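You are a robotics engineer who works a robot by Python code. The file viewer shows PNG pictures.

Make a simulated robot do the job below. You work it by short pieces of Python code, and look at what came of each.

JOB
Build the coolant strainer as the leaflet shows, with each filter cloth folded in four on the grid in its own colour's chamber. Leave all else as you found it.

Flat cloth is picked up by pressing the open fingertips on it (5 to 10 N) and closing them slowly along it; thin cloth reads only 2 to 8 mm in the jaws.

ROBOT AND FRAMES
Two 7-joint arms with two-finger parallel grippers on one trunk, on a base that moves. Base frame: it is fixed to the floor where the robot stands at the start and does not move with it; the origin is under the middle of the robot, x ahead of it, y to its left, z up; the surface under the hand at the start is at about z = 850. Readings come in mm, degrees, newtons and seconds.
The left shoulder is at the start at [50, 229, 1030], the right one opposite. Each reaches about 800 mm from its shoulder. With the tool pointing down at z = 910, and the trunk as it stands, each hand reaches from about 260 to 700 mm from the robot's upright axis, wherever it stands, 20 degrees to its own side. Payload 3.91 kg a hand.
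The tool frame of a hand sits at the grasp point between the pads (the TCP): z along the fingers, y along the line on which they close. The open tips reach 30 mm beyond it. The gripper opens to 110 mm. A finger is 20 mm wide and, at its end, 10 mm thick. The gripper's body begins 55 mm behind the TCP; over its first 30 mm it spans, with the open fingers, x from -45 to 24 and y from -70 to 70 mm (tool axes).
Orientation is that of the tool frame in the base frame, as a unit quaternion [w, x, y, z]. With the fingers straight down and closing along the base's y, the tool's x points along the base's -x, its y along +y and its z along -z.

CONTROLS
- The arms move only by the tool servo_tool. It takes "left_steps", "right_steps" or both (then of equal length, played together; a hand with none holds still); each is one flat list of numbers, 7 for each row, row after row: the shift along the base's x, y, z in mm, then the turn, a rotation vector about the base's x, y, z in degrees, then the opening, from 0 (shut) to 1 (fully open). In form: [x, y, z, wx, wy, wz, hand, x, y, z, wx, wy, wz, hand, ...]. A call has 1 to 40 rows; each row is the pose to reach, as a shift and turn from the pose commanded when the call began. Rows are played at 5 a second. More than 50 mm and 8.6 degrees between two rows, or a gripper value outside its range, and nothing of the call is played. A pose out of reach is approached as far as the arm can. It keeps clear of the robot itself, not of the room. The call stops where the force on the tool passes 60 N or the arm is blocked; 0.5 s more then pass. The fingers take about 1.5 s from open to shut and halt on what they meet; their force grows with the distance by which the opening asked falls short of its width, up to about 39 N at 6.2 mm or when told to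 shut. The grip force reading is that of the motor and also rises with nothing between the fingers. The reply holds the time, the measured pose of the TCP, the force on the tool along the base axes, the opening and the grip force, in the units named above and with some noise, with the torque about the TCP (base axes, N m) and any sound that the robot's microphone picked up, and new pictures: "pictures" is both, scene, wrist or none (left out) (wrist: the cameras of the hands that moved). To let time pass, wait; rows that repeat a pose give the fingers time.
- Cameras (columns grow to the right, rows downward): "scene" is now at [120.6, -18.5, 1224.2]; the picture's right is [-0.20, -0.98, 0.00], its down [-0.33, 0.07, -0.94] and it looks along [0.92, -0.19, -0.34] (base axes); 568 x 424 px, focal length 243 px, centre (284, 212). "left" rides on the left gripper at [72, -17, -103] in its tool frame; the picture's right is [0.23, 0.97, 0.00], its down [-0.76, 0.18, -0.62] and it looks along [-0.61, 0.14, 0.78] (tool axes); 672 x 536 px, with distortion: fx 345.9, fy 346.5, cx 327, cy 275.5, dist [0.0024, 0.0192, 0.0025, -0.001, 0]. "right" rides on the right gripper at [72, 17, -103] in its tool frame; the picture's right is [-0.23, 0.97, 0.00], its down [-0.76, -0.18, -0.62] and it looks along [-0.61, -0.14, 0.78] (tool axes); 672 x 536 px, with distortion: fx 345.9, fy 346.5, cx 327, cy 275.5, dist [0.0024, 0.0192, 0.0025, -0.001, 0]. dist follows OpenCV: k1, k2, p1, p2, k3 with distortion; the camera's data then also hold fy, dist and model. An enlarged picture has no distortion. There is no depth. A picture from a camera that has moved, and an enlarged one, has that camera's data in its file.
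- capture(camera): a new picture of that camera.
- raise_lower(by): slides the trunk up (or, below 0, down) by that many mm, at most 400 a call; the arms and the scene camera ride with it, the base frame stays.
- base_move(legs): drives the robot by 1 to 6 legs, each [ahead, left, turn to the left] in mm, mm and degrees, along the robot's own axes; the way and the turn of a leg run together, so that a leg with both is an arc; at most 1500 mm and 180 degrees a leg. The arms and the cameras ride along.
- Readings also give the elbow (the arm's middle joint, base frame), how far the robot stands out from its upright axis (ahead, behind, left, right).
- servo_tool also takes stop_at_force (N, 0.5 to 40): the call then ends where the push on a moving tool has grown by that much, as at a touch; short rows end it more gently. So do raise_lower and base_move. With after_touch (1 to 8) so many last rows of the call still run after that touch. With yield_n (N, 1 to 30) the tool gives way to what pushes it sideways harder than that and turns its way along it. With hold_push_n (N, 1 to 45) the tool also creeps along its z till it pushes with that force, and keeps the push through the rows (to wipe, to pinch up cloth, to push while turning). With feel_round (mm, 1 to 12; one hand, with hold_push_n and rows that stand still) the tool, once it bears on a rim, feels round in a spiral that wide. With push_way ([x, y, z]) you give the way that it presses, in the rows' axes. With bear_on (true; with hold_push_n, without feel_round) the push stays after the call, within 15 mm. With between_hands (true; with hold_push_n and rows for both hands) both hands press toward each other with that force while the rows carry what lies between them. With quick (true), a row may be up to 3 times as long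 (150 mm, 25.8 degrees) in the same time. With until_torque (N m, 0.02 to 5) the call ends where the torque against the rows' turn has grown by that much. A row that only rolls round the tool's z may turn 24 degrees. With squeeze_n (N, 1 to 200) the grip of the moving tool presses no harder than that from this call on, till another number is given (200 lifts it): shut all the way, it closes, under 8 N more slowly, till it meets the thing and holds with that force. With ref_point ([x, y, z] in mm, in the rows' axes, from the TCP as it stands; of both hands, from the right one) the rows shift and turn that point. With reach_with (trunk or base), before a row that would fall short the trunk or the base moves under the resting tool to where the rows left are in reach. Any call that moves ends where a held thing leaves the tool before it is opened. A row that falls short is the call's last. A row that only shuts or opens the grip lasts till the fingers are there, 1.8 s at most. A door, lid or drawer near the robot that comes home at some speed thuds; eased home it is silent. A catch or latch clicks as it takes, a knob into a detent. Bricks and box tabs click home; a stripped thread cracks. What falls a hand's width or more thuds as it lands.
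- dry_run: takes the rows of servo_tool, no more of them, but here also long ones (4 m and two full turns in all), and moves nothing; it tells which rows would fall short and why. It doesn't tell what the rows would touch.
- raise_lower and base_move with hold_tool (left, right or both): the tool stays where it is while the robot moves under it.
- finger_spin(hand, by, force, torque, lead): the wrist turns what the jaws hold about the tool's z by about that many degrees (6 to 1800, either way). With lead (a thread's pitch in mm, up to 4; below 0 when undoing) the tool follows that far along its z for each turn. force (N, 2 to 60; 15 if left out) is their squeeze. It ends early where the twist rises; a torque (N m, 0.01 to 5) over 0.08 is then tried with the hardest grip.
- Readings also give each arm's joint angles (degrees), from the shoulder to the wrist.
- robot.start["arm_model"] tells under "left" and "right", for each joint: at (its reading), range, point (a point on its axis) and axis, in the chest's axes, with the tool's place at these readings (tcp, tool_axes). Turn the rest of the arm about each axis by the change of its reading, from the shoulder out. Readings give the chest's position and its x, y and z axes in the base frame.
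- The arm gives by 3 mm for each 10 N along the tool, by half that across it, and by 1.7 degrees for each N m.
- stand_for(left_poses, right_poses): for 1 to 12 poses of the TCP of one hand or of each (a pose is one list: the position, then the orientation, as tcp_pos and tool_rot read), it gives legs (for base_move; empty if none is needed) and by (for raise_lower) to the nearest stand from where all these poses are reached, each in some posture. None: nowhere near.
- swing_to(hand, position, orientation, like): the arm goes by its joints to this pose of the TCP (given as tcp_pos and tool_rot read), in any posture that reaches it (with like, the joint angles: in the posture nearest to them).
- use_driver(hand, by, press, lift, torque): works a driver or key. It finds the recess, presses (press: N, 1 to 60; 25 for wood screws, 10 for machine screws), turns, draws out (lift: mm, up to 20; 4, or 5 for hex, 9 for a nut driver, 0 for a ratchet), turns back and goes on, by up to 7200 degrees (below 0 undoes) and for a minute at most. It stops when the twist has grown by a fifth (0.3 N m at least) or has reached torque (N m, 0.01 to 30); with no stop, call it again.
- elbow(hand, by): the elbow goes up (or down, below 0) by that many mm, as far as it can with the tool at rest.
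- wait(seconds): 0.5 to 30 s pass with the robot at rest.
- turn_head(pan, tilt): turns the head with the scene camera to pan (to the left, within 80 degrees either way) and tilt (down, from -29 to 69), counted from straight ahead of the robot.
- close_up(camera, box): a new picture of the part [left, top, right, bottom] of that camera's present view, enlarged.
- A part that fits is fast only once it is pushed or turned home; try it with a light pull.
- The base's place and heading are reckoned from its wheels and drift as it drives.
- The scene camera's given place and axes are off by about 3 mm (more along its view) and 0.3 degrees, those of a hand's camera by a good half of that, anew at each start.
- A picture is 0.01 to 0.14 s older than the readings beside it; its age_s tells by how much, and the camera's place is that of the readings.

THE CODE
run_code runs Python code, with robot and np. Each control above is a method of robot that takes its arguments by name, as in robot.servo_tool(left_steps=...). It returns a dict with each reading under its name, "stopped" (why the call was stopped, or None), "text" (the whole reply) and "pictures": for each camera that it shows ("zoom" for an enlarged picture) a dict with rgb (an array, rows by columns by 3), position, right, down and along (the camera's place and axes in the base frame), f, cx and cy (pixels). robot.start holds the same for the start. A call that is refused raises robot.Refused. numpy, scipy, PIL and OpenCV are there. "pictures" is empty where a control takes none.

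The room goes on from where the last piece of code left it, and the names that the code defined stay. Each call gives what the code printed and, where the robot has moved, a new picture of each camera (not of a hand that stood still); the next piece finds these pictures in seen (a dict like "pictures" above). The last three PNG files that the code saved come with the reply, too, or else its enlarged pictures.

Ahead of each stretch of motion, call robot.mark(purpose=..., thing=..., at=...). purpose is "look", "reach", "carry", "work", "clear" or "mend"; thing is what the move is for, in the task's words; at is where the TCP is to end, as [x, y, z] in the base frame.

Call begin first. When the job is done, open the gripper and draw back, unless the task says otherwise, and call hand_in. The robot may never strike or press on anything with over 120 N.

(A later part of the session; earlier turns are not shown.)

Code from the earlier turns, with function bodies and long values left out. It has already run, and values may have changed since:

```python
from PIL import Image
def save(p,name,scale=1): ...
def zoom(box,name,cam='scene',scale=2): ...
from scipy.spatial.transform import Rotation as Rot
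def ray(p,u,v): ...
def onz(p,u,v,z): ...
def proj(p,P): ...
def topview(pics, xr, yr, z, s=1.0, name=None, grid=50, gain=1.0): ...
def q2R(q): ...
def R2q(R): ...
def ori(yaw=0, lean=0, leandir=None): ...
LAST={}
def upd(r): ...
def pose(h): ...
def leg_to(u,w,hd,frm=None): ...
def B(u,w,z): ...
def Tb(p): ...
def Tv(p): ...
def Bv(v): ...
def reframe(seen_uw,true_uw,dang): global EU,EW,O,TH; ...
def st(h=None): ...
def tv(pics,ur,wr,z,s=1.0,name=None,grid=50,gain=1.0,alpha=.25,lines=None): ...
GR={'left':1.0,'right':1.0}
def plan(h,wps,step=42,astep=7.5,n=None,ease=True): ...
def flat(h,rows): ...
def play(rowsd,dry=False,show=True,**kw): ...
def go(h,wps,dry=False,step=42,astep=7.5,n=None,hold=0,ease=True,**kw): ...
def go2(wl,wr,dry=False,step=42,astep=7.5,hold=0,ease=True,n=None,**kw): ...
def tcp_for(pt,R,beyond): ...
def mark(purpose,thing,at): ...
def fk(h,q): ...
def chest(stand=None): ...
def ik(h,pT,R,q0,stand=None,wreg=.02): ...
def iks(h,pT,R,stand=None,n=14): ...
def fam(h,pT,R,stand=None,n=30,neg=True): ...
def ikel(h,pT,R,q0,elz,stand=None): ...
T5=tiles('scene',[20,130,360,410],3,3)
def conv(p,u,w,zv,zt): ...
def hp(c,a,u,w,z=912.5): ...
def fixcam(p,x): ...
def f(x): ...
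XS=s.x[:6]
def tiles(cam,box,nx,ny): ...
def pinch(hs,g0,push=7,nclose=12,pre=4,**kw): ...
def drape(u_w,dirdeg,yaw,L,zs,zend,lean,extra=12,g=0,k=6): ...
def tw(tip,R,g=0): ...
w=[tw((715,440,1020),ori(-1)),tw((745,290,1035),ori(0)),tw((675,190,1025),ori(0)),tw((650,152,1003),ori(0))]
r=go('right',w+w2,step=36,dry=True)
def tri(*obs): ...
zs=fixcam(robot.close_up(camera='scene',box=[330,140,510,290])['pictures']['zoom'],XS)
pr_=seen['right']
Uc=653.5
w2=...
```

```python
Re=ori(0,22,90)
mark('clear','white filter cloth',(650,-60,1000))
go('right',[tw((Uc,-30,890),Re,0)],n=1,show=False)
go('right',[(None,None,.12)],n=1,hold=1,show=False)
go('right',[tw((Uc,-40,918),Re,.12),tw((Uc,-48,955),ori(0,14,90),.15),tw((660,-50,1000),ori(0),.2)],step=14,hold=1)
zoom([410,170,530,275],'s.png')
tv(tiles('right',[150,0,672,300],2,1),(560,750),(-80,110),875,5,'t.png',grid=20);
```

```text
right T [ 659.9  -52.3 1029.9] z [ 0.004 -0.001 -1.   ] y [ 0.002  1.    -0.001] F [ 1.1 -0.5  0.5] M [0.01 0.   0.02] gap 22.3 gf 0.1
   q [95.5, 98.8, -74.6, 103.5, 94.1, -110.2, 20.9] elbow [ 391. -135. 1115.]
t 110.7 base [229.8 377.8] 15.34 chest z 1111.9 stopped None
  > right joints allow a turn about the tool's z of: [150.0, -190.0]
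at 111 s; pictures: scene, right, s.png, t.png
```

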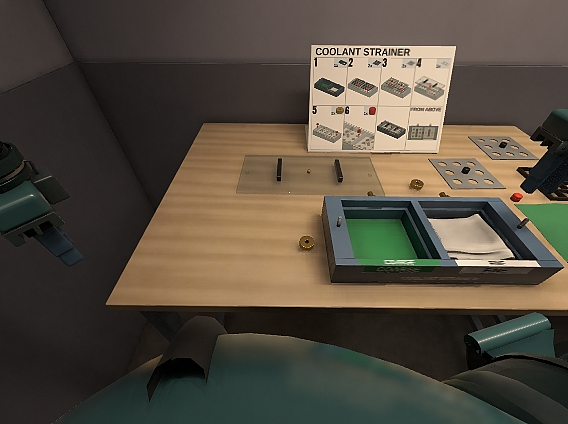

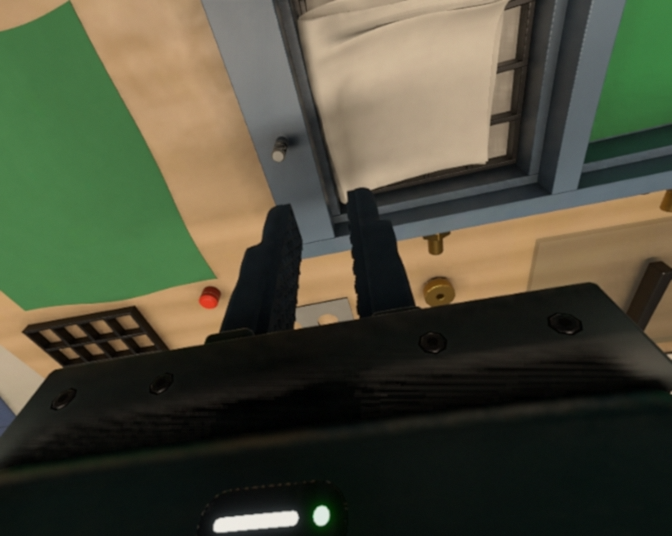

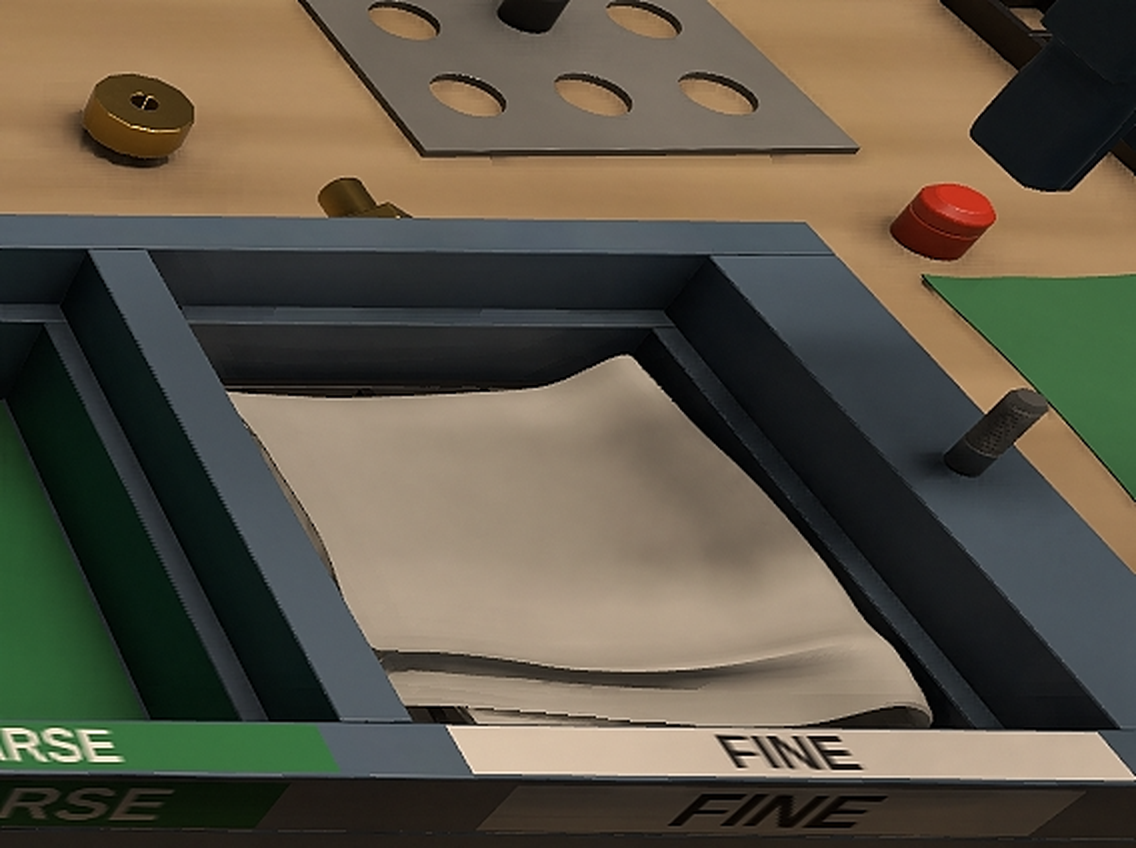

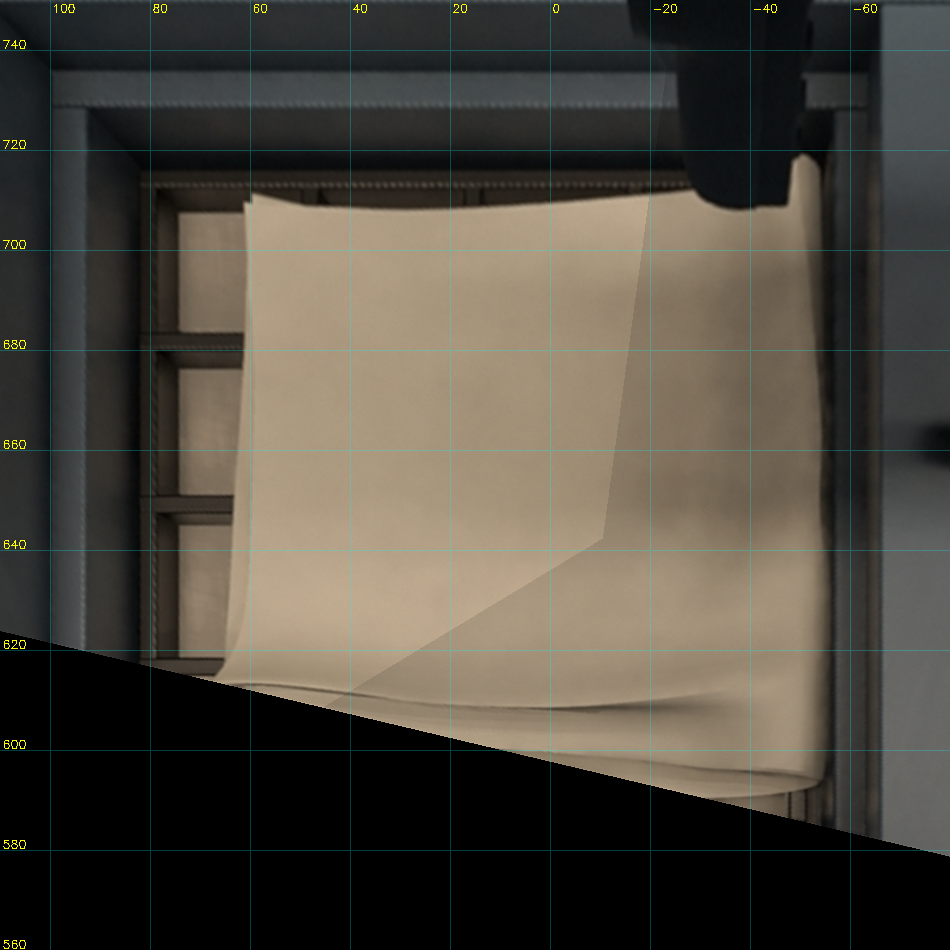

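```python
tv([fixcam(p,XS) for p in T5],(200,900),(-900,-200),0,1.0,'f.png',grid=100,gain=1.8)
tv([fixcam(p,XS) for p in T5],(300,1200),(-800,0),850,1.0,'t.png',grid=50,gain=1.2);
```

```text
at 111 s; pictures: f.png, t.png
```

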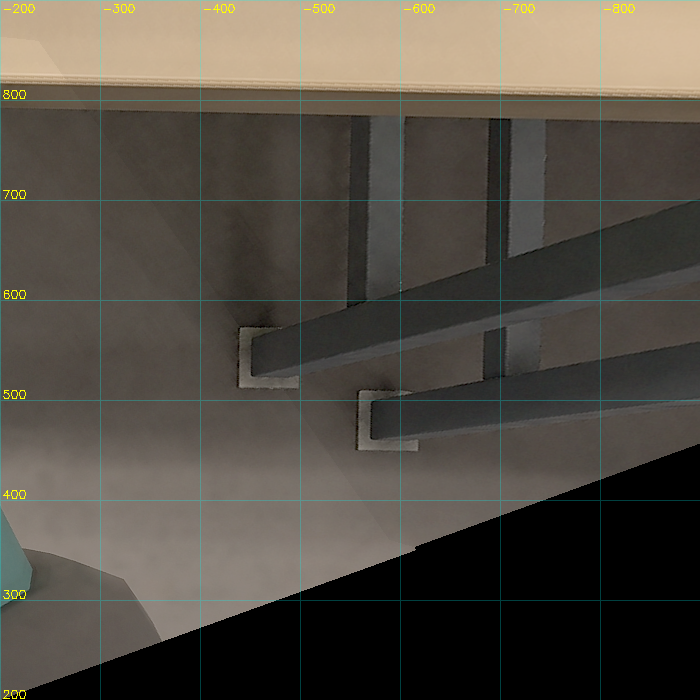

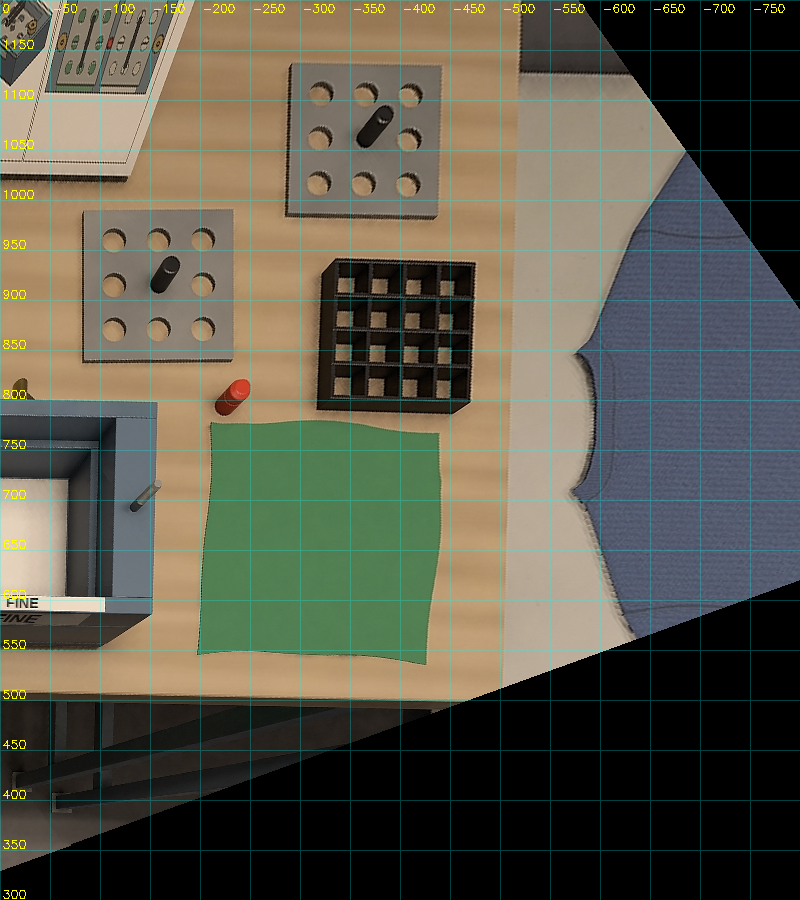

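```python
lg=leg_to(278,-200,-22); print(lg)
mark('reach','second grid',(846,-375,950))
upd(robot.base_move(legs=[lg])); 
upd(robot.turn_head(pan=22,tilt=45)); st()
TS=tiles('scene',[20,100,480,400],4,3)
tv(TS,(490,1160),(-540,320),850,1.3,'t.png',gain=1.2);
tv(TS,(540,780),(-120,320),912.5,2.5,'h.png',grid=20,gain=1.3);
```

```text
[83.19504837564185, -584.357478807325, -37.339999999999996]
left T [ 718.8 -132.   999.9] z [-0.001 -0.002 -1.   ] y [ 0.978  0.208 -0.001] F [0.1 0.3 0. ] M [ 0.04 -0.01  0.  ] gap 32.5 gf 0.1
   q [92.3, 56.4, -77.2, 118.2, 98.3, -102.3, 7.7] elbow [ 676.  156. 1122.]
right T [ 346.7 -797.6 1030.7] z [ 0.004 -0.003 -1.   ] y [0.62  0.785 0.   ] F [0.4 0.4 0. ] M [-0.01 -0.03  0.01] gap 22.3 gf 0.0
   q [95.6, 98.7, -74.5, 103.6, 94.1, -110.3, 21.0] elbow [  83. -694. 1113.]
t 117.8 base [ 269.7 -189.3] -22.86 chest z 1111.2 stopped None
at 118 s; pictures: scene, right, left, t.png, h.png
```

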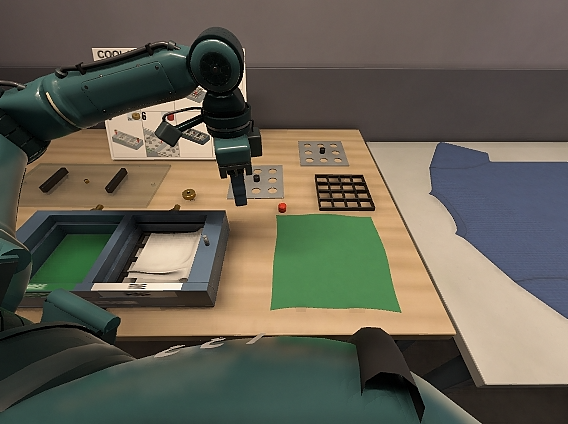

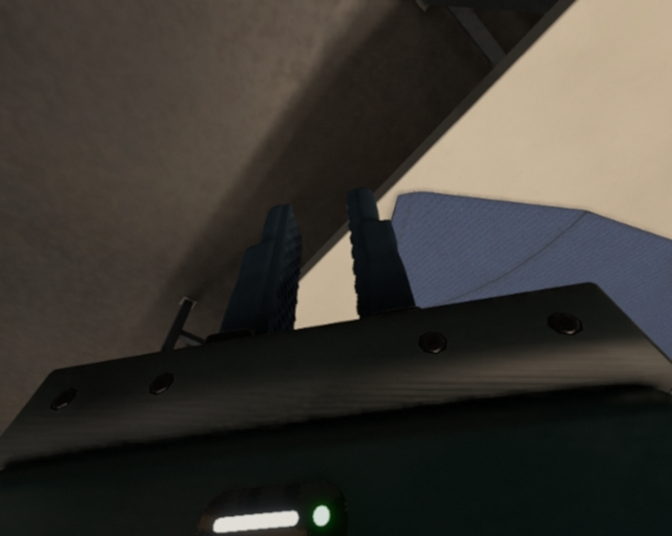

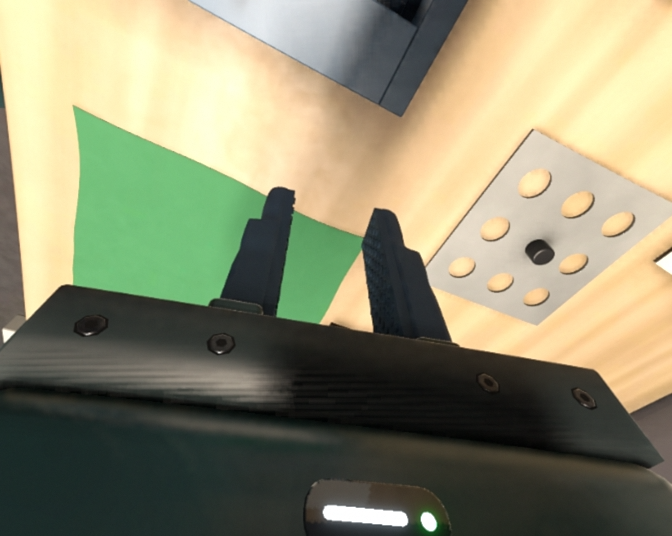

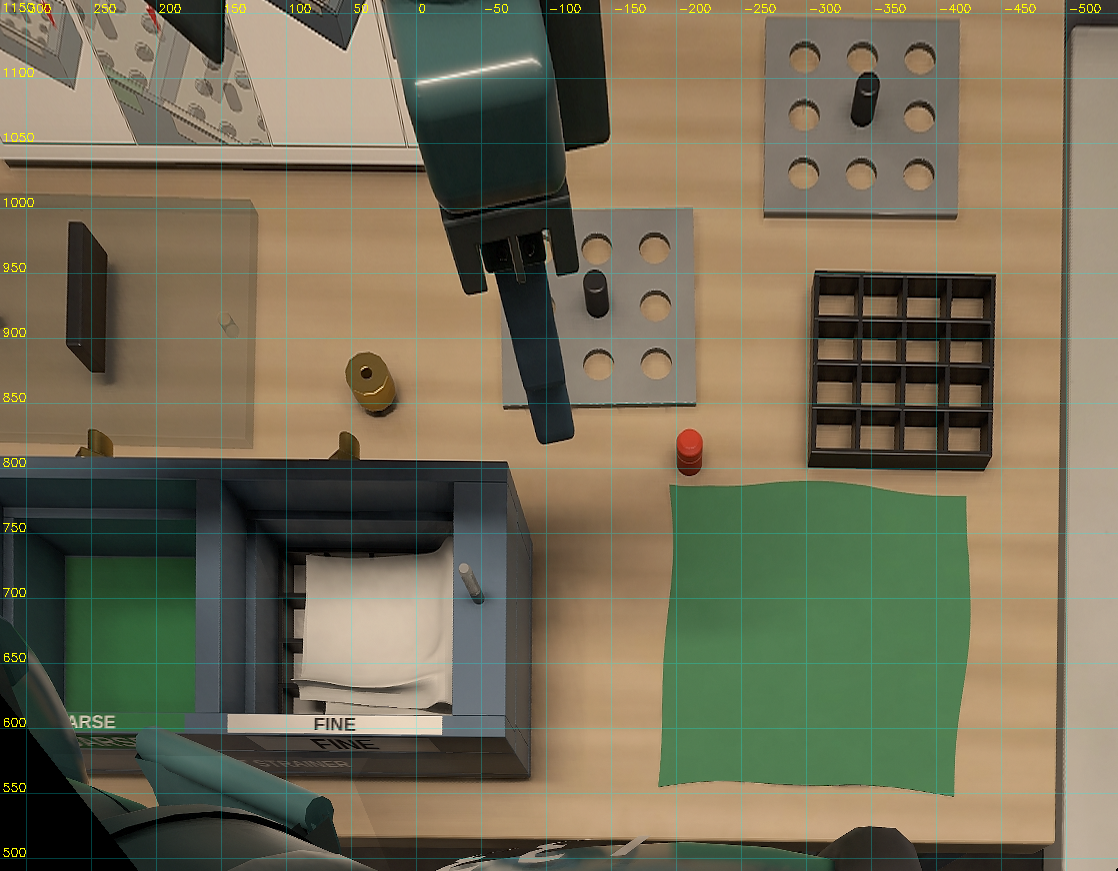

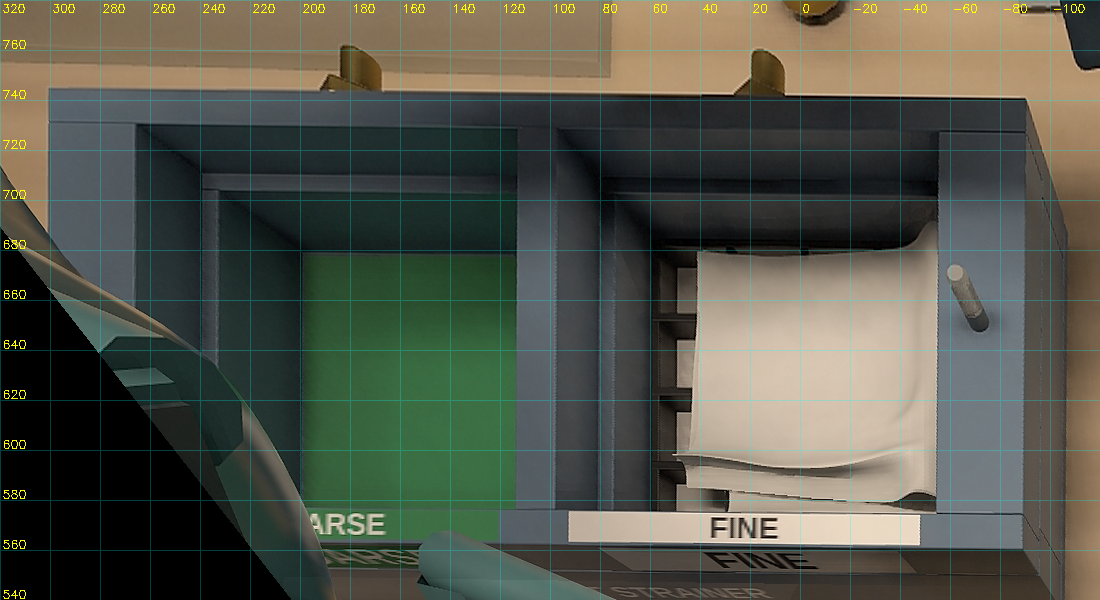

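```python
reframe((652.7,105.5),(650,98),-.55)
Rg=ori(-90.75); Pg=np.array([868.8,-357,882.3])
mark('reach','second grid',Pg)
w=[((830,-300,965),ori(-88),.22),(Pg+[0,0,24],Rg,.2)]
r=go('left',w+[(Pg,Rg,.2)],dry=True)
if 'every row' in r['text']:
    go('left',w,step=35,hold=1)
    TL=tiles('left',[100,0,600,340],3,2)
    tv(TL,(780,960),(-470,-280),861.8,4.5,'g.png',grid=10,gain=1.8,alpha=.15);
```

```text
DRY every row is in reach
left T [ 868.7 -357.8  906.5] z [-0.004  0.005 -1.   ] y [ 1.    -0.012 -0.004] F [-0.7 -0.  -0.3] M [-0.01 -0.01  0.01] gap 21.7 gf 0.1
   q [86.7, 6.2, -84.4, 43.4, 84.0, -91.5, -31.5] elbow [ 697. -113. 1094.]
t 120.5 base [ 269.8 -200.4] -22.31 chest z 1109.6 stopped None
  > left joints allow a turn about the tool's z of: [140.0, -200.0]
at 121 s; pictures: scene, left, g.png
```

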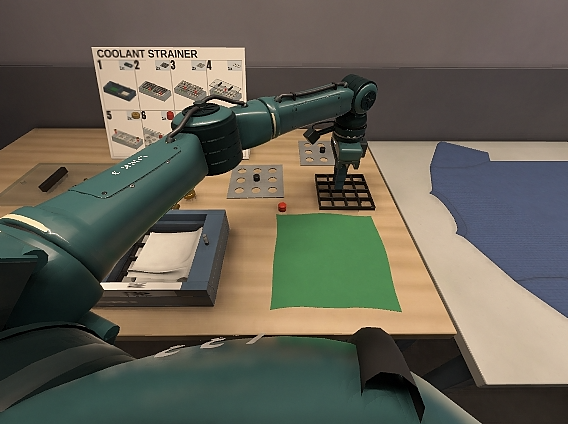

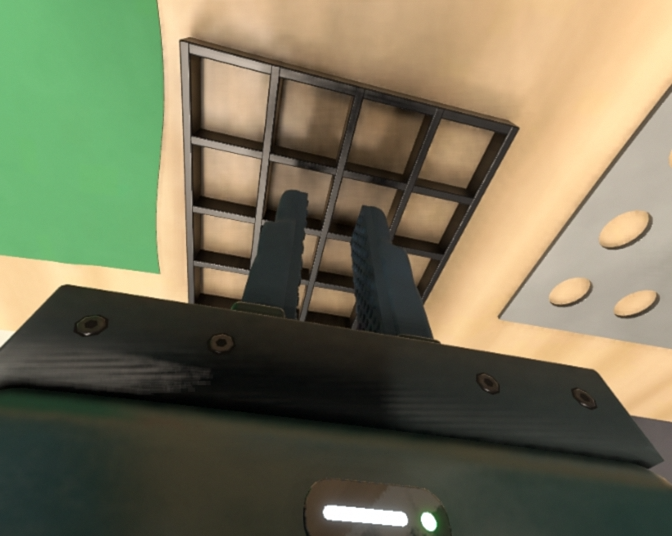

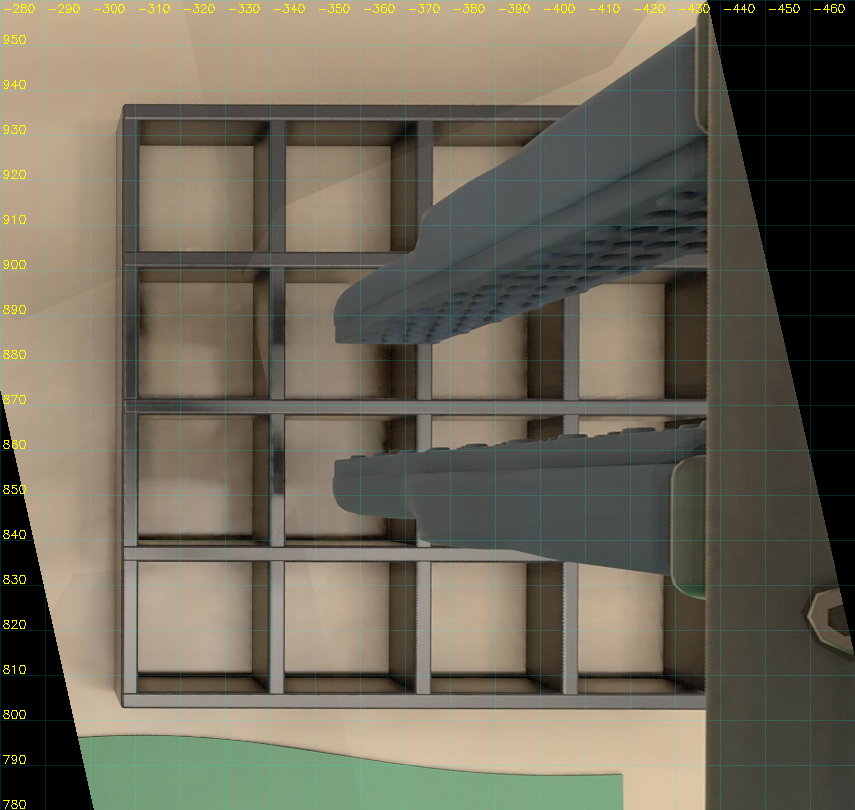

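```python
Rg=ori(-90.1); Pg=np.array([869.3,-357.8,882.3])
go('left',[(Pg+[0,0,12],Rg,.2),(Pg,Rg,.2)],step=8,stop_at_force=6)
if pose('left')[0][2]<Pg[2]+2.5:
    go('left',[(None,None,0)],n=1)
    pG,RG=pose('left'); pG=Tb(pG)
    if 1.5<LAST['left_finger_gap']<5:
        Rp=ori(-90); Pp=np.array([650,182+16.4,958.])
        w=[(pG+[0,3,40],Rg,0),((800,-230,975),Rp,0),((715,-30,992),Rp,0),(Pp+[4,-30,12],Rp,0),(Pp,Rp,0)]
        r=go('left',w,dry=True)
        if 'every row' in r['text']:
            mark('carry','second grid',Pp)
            go('left',w,hold=1)
            TL=tiles('left',[40,0,672,340],4,2)
            zt=861.6+pose('left')[0][2]-pG[2]; print(zt)
            tv(TL,(555,750),(90,290),zt,5,'g.png',grid=10,gain=1.5,alpha=.15);
            tv(TL,(555,750),(90,290),891.5,5,'h2.png',grid=10,gain=1.5,alpha=.15);
```

```text
left T [ 869.  -357.1  882.5] z [ 0.003 -0.002 -1.   ] y [ 1.    -0.004  0.003] F [ 1.3 -0.2 -0.7] M [0.02 0.02 0.05] gap 21.7 gf 0.1
   q [84.2, 7.1, -84.7, 44.7, 82.5, -88.8, -30.5] elbow [ 700. -106. 1080.]
t 122.1 base [ 269.8 -200.4] -22.31 chest z 1109.6 stopped None
  > left joints allow a turn about the tool's z of: [140.0, -200.0]
left T [ 869.  -357.1  882.5] z [ 0.008 -0.003 -1.   ] y [ 1.    -0.004  0.008] F [ 0.3 -0.5  0.1] M [0.02 0.02 0.03] gap 2.7 gf 39.2
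   q [84.2, 7.1, -84.7, 44.8, 82.5, -88.7, -30.5] elbow [ 700. -106. 1080.]
t 122.7 base [ 269.8 -200.4] -22.31 chest z 1109.6 stopped None
  > left_mean force: [-0.13, 0.15, 0.33]
  > right_mean force: [0.11, 0.0, 0.21]
  > left joints allow a turn about the tool's z of: [140.0, -200.0]
DRY every row is in reach
left T [649.4 199.4 957.9] z [-0.005  0.003 -1.   ] y [ 1.     0.004 -0.005] F [ 0.6 -0.3 -0.9] M [-0.01 -0.   -0.01] gap 2.9 gf 39.2
   q [90.6, 122.5, -83.4, 124.2, 93.7, -96.3, -65.6] elbow [ 371.  301. 1112.]
t 126.7 base [ 269.8 -200.4] -22.31 chest z 1113.1 stopped None
  > left joints allow a turn about the tool's z of: [100.0, -240.0]
937.0
at 127 s; pictures: scene, left, g.png, h2.png
```

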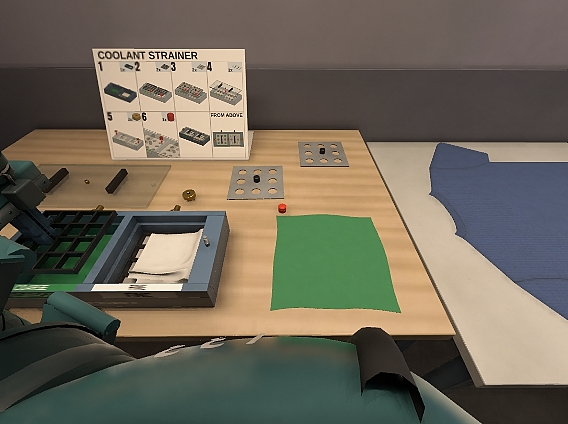

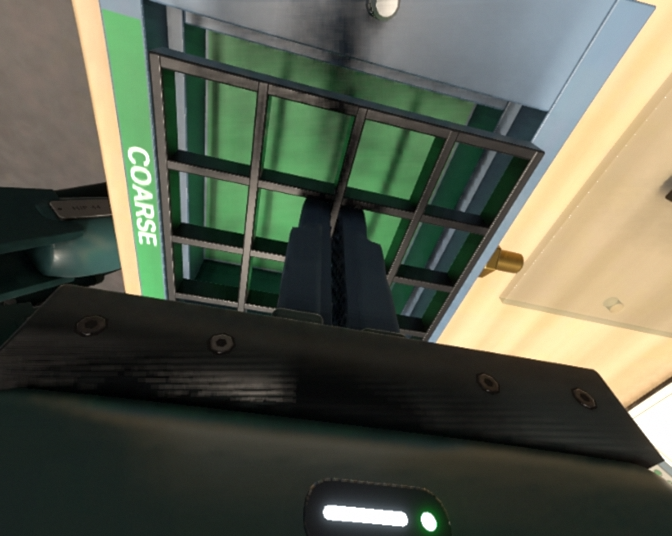

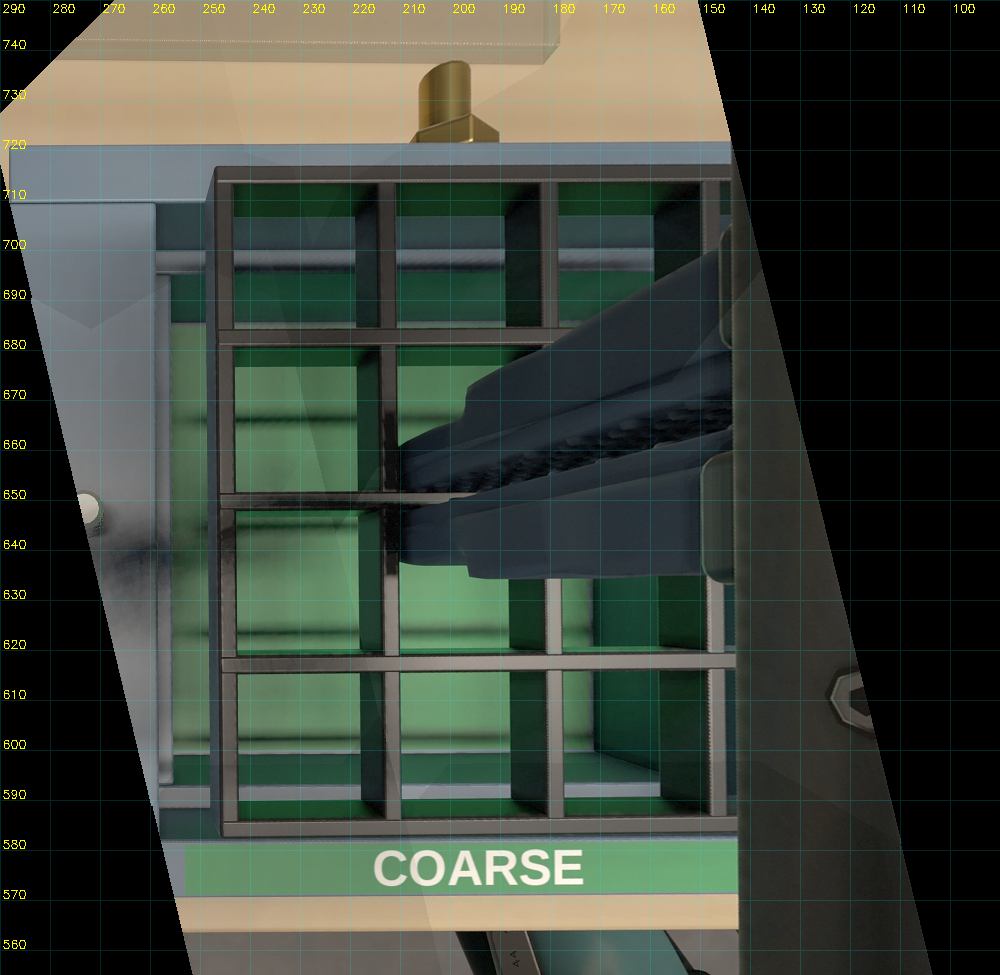

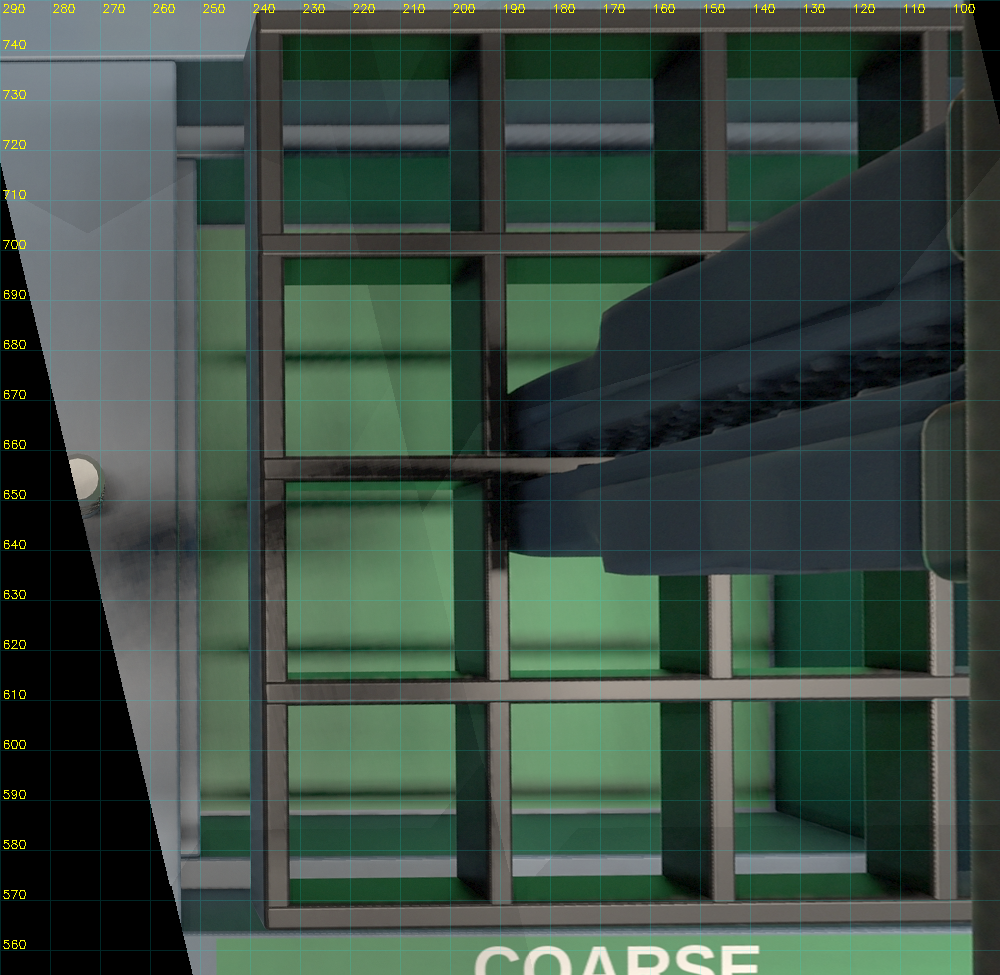

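```python
p,R=pose('left'); p=Tb(p); tgt=p+[-1,1,0]; R=ori(-90)
mark('carry','second grid',[tgt[0],tgt[1],891])
go('left',[([tgt[0],tgt[1],930],R,0)],step=14,show=False)
go('left',[([tgt[0],tgt[1],886],R,0)],step=5,ease=False,stop_at_force=4);
```

```text
left T [648.1 204.3 892.7] z [ 0.001 -0.006 -1.   ] y [ 1.    -0.     0.001] F [-1.3 -1.1  0.5] M [-0.08  0.    0.07] gap 2.9 gf 39.2
   q [87.8, 123.4, -94.6, 124.0, 87.6, -83.8, -67.2] elbow [ 364.  301. 1118.]
t 130.1 base [ 269.8 -200.4] -22.31 chest z 1111.2 stopped stopped in row 9 (left hand): the force on the tool changed by as much as was asked; the commanded pose now lies on the row's line, as far along as the tool got
  > left joints allow a turn about the tool's z of: [100.0, -240.0]
  > stopped in row 9 (left hand): the force on the tool changed by as much as was asked; the commanded pose now lies on the row's line, as far along as the tool got
at 130 s; pictures: scene, left
```

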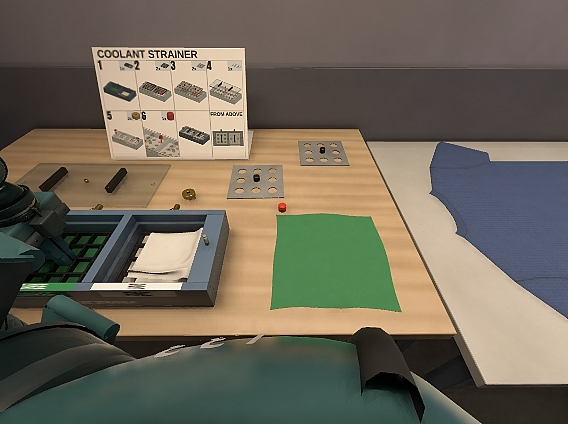

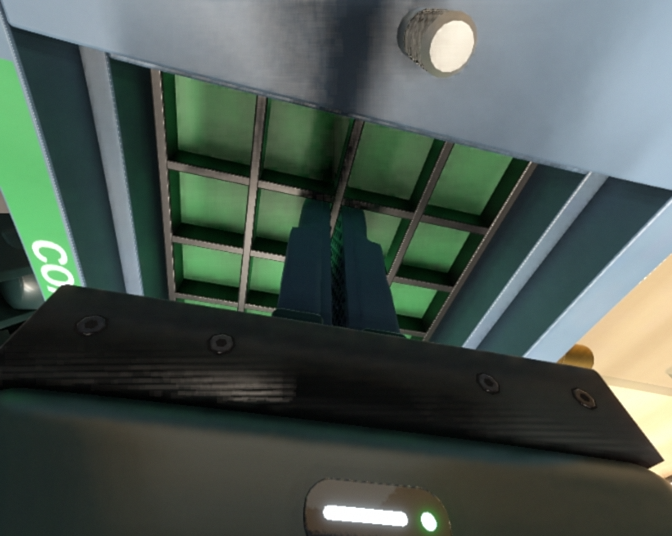

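```python
CMD={'left':None,'right':None}
def basepose(h):
    p,R=pose(h); c=CMD[h]
    if c is None or np.linalg.norm(c[0]-p)>5 or np.degrees((c[1]*R.inv()).magnitude())>2: CMD[h]=(p,R); return p,R
    return .5*(p+c[0]), Rot.from_rotvec(.5*(c[1]*R.inv()).as_rotvec())*R
def flat(h,rows):
    p0,Ra=basepose(h); out=[]
    for p,R,g in rows:
        out+=list(B(*p)-p0)+list((R*Ra.inv()).as_rotvec(degrees=True))+[float(np.clip(g,0,1))]
    return [float(x) for x in out]
def play(rowsd,dry=False,show=True,**kw):
    a={h+'_steps':flat(h,r) for h,r in rowsd.items()}
    if dry:
        r=robot.dry_run(**a); print('DRY',r['text']); return r
    r=upd(robot.servo_tool(**a,**kw))
    for h,rw in rowsd.items():
        GR[h]=rw[-1][2]; l=a[h+'_steps'][-7:]
        CMD[h]=None if (r['stopped'] or 'hold_push_n' in kw or 'yield_n' in kw) else (CMD[h][0]+l[:3],Rot.from_rotvec(l[3:6],degrees=True)*CMD[h][1])
    if show: st(list(rowsd)[0] if len(rowsd)==1 else None)
    return r
def grip(h,g,n=1,show=False,**kw):
    hs=[h] if isinstance(h,str) else h
    r=upd(robot.servo_tool(**{x+'_steps':[0,0,0,0,0,0,float(g)]*n for x in hs},**kw))
    for x in hs: GR[x]=g
    if show: st(hs[0] if len(hs)==1 else None)
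    return r
p,R=pose('left'); p=Tb(p)
RL=ori(-92.1); RR=ori(87.9); g0=.38
PLc=np.array([672.8,-237,885.]); PRc=np.array([667.5,-387,885.])
wl=[(p+[0,0,45],R,.17),(p+[15,-25,90],R,.2),((700,0,990),RL,.3),((680,-190,975),RL,g0),(PLc+[0,2,40],RL,g0),(PLc,RL,g0)]
wr=[((480,-660,1000),ori(5),.3),((620,-460,965),ori(65),g0),(PRc+[0,-6,40],RR,g0),(PRc,RR,g0)]
GR['left']=.17
r=go2(wl,wr,dry=True)
if 'every row' in r['text']:
    mark('clear','second grid',p+[0,0,60])
    grip('left',.17)
    mark('reach','green filter cloth',PLc)
    go2(wl,wr,hold=1)
    tv([seen['left']],(530,820),(-340,-160),851,3,'a.png',grid=20)
    tv([seen['right']],(530,820),(-460,-280),851,3,'b.png',grid=20) if False else None
```

```text
DRY every row is in reach
left T [ 671.5 -238.1  885.3] z [ 0.001  0.004 -1.   ] y [ 0.999 -0.036  0.001] F [-1.1  0.6  0. ] M [0.01 0.   0.  ] gap 41.5 gf 0.1
   q [80.5, 38.1, -85.4, 116.7, 82.8, -92.5, 8.4] elbow [ 706.   59. 1064.]
right T [ 669.1 -388.4  885.3] z [-0.002  0.004 -1.   ] y [-0.999  0.037  0.002] F [-0.4 -0.   0.1] M [0.   0.02 0.02] gap 41.1 gf 0.1
   q [83.8, 19.2, -88.2, 95.7, 84.4, -90.2, -33.7] elbow [ 478. -621. 1077.]
t 135.1 base [ 269.8 -200.3] -22.31 chest z 1106.4 stopped None
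  > left joints allow a turn about the tool's z of: [180.0, -160.0]
  > right joints allow a turn about the tool's z of: [210.0, -130.0]
at 135 s; pictures: scene, right, left, a.png
```

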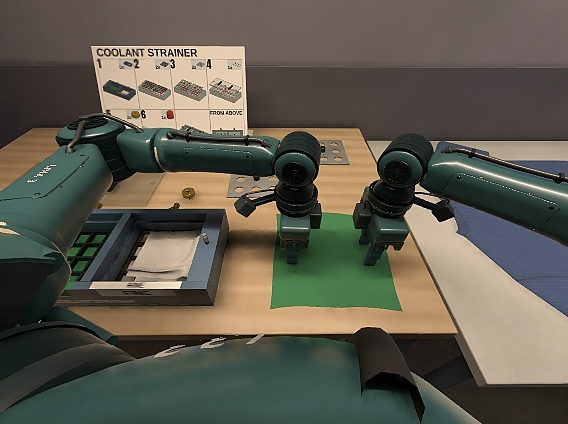

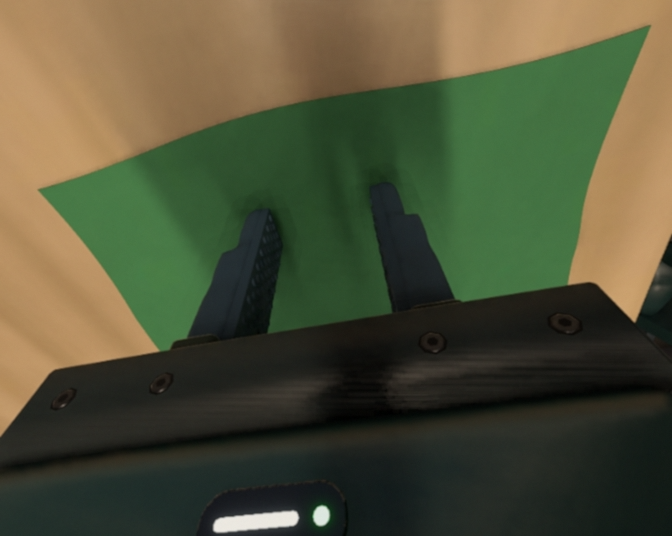

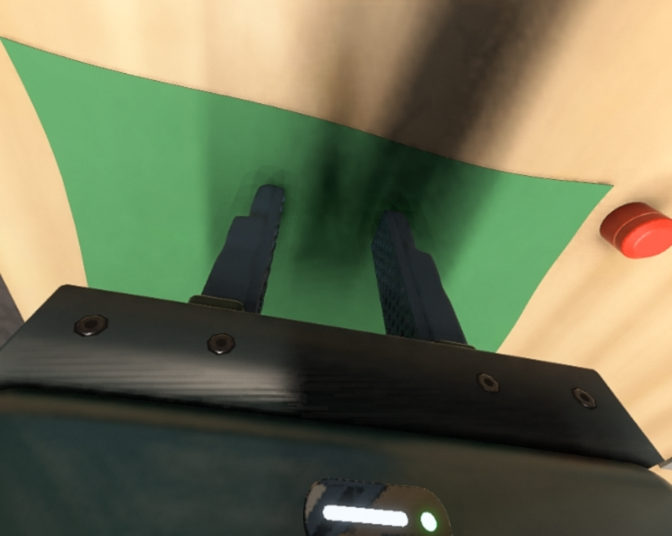

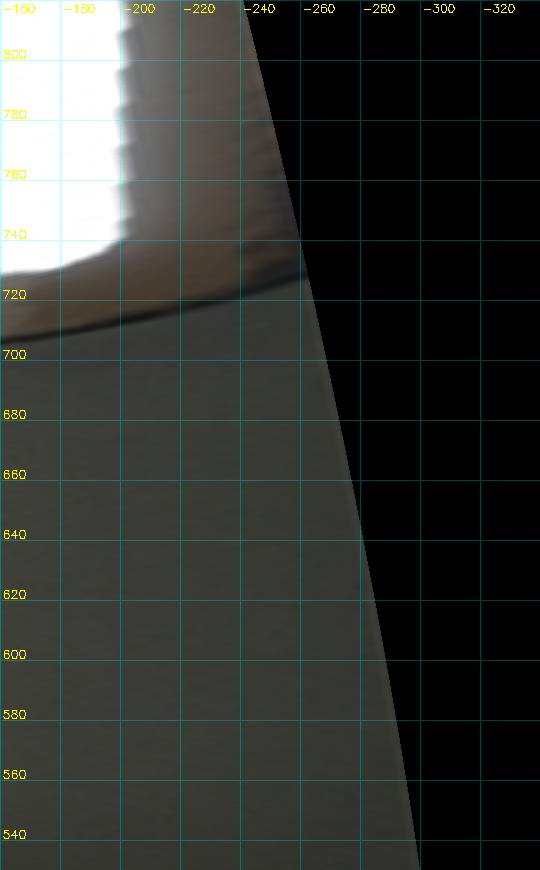

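```python
def side(*ims,name='c.png'): Image.fromarray(np.hstack(ims)).save(name)
def tvi(*a,**k):
    tv(*a,name='/tmp/_t.png',**k); return np.array(Image.open('/tmp/_t.png'))
side(tvi([seen['left']],(530,820),(-340,-160),851,3,grid=20),tvi([seen['right']],(530,820),(-460,-280),851,3,grid=20))
```

```text
at 135 s; pictures: _t.png, c.png
```

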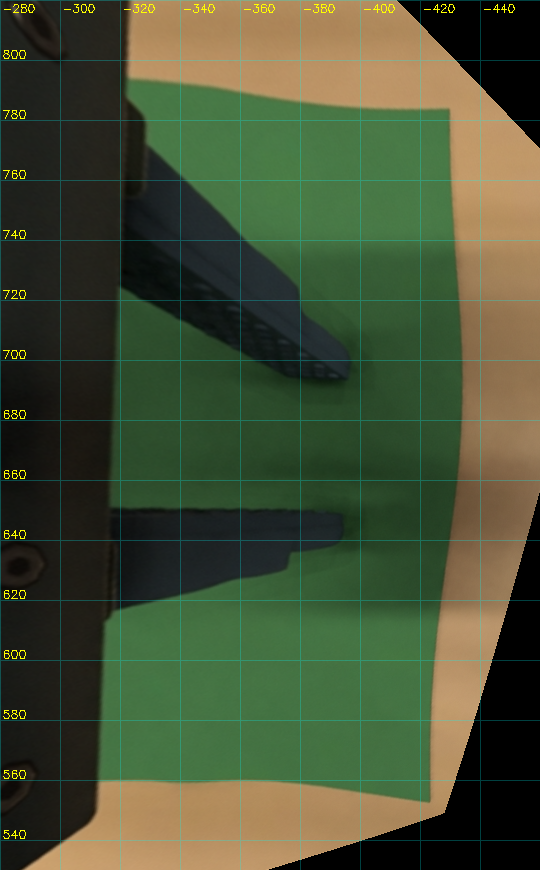

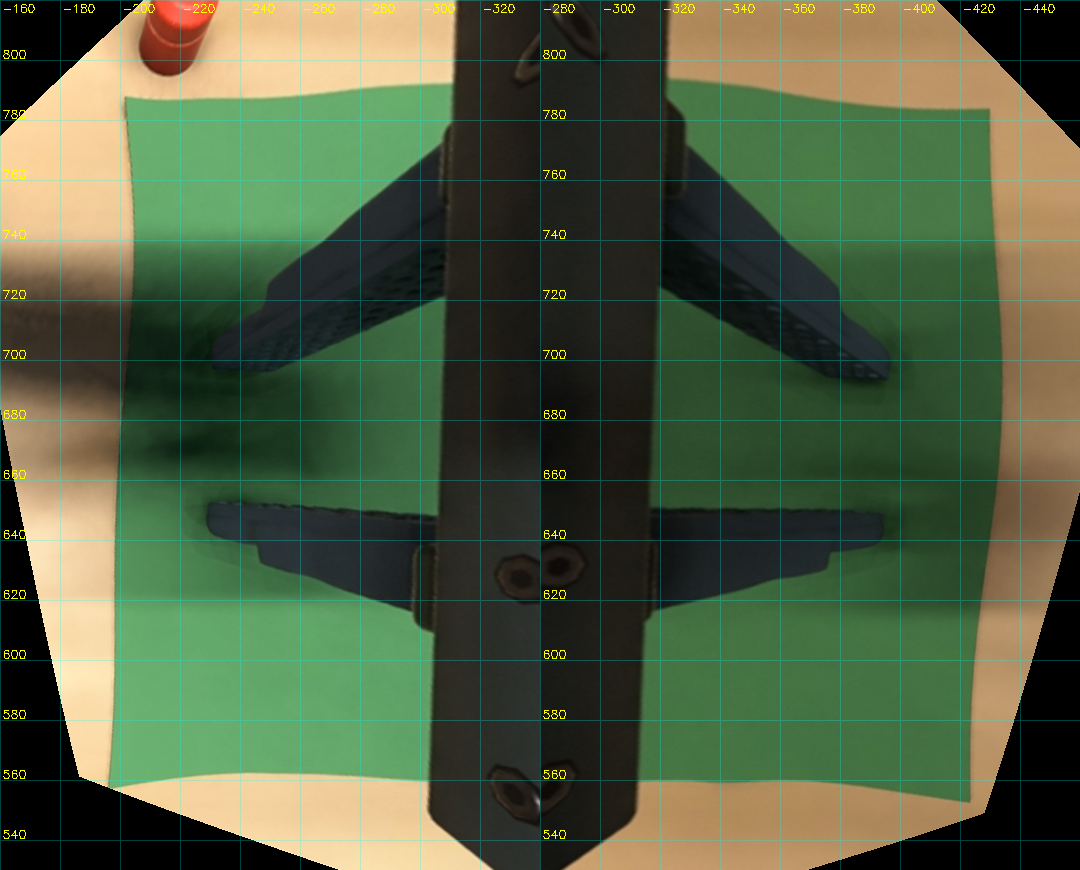

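```python
def tvi(*a,**k):
    import io; b=io.BytesIO(); b.name='x.png'
    _save=Image.Image.save; box=[]
    class F:  # catch the picture without writing a file
        pass
    Image.Image.save=lambda self,*aa,**kk: box.append(np.array(self))
    try: tv(*a,name='x',**k)
    finally: Image.Image.save=_save
    return box[0]
mark('work','green filter cloth',PLc+[0,0,-4])
pinch(['left','right'],g0,nclose=10,pre=3); CMD={'left':None,'right':None}
if 1<LAST['left_finger_gap']<6 and 1<LAST['right_finger_gap']<6:
    pl=Tb(pose('left')[0]); pr=Tb(pose('right')[0])
    mark('work','green filter cloth',pl+[70,0,110])
    go2([(pl+[0,0,60],RL,0),(pl+[25,0,105],RL,0),(pl+[75,0,110],RL,0)],[(pr+[0,0,60],RR,0),(pr+[25,0,105],RR,0),(pr+[75,0,110],RR,0)],step=13,hold=2)
    zoom([245,140,445,300],'s.png')
```

```text
left T [ 671.6 -236.9  882.1] z [ 0.001  0.002 -1.   ] y [ 0.999 -0.036  0.001] F [ 0.5 -1.8  5.6] M [-0.04 -0.    0.04] gap 2.4 gf 38.7
   q [79.9, 38.1, -85.5, 116.6, 82.0, -92.1, 8.1] elbow [ 706.   62. 1063.]
right T [ 667.4 -387.6  881. ] z [ 0.006  0.005 -1.   ] y [-0.999  0.032 -0.006] F [0.1 1.3 8.5] M [0.02 0.03 0.  ] gap 2.1 gf 38.9
   q [83.3, 19.3, -88.3, 95.9, 83.6, -89.8, -34.0] elbow [ 479. -620. 1071.]
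t 140.4 base [ 269.8 -200.4] -22.31 chest z 1106.8 stopped None
  > left_mean force: [-0.3, -0.16, 6.34]
  > right_mean force: [-0.46, 0.44, 6.52]
  > left joints allow a turn about the tool's z of: [180.0, -170.0]
  > right joints allow a turn about the tool's z of: [210.0, -130.0]
left T [ 746.1 -237.3  988.1] z [-0.002  0.001 -1.   ] y [ 0.999 -0.04  -0.002] F [-0.  -0.5  1.3] M [-0.06 -0.02 -0.01] gap 2.4 gf 38.9
   q [89.4, 37.1, -77.4, 101.5, 92.0, -102.2, -5.4] elbow [ 710.   56. 1114.]
right T [ 742.4 -387.4  987.5] z [-0.007  0.    -1.   ] y [-0.999  0.036  0.007] F [ 1.2  2.2 -0.5] M [ 0.06  0.01 -0.01] gap 2.1 gf 39.0
   q [92.8, 8.1, -81.9, 71.9, 90.2, -99.3, -46.0] elbow [ 508. -572. 1134.]
t 143.7 base [ 269.8 -200.4] -22.31 chest z 1111.5 stopped None
  > left_mean force: [-0.17, -1.07, 0.43]
  > right_mean force: [0.56, 0.74, 0.04]
  > left joints allow a turn about the tool's z of: [160.0, -180.0]
  > right joints allow a turn about the tool's z of: [220.0, -120.0]
at 144 s; pictures: scene, right, left, s.png
```

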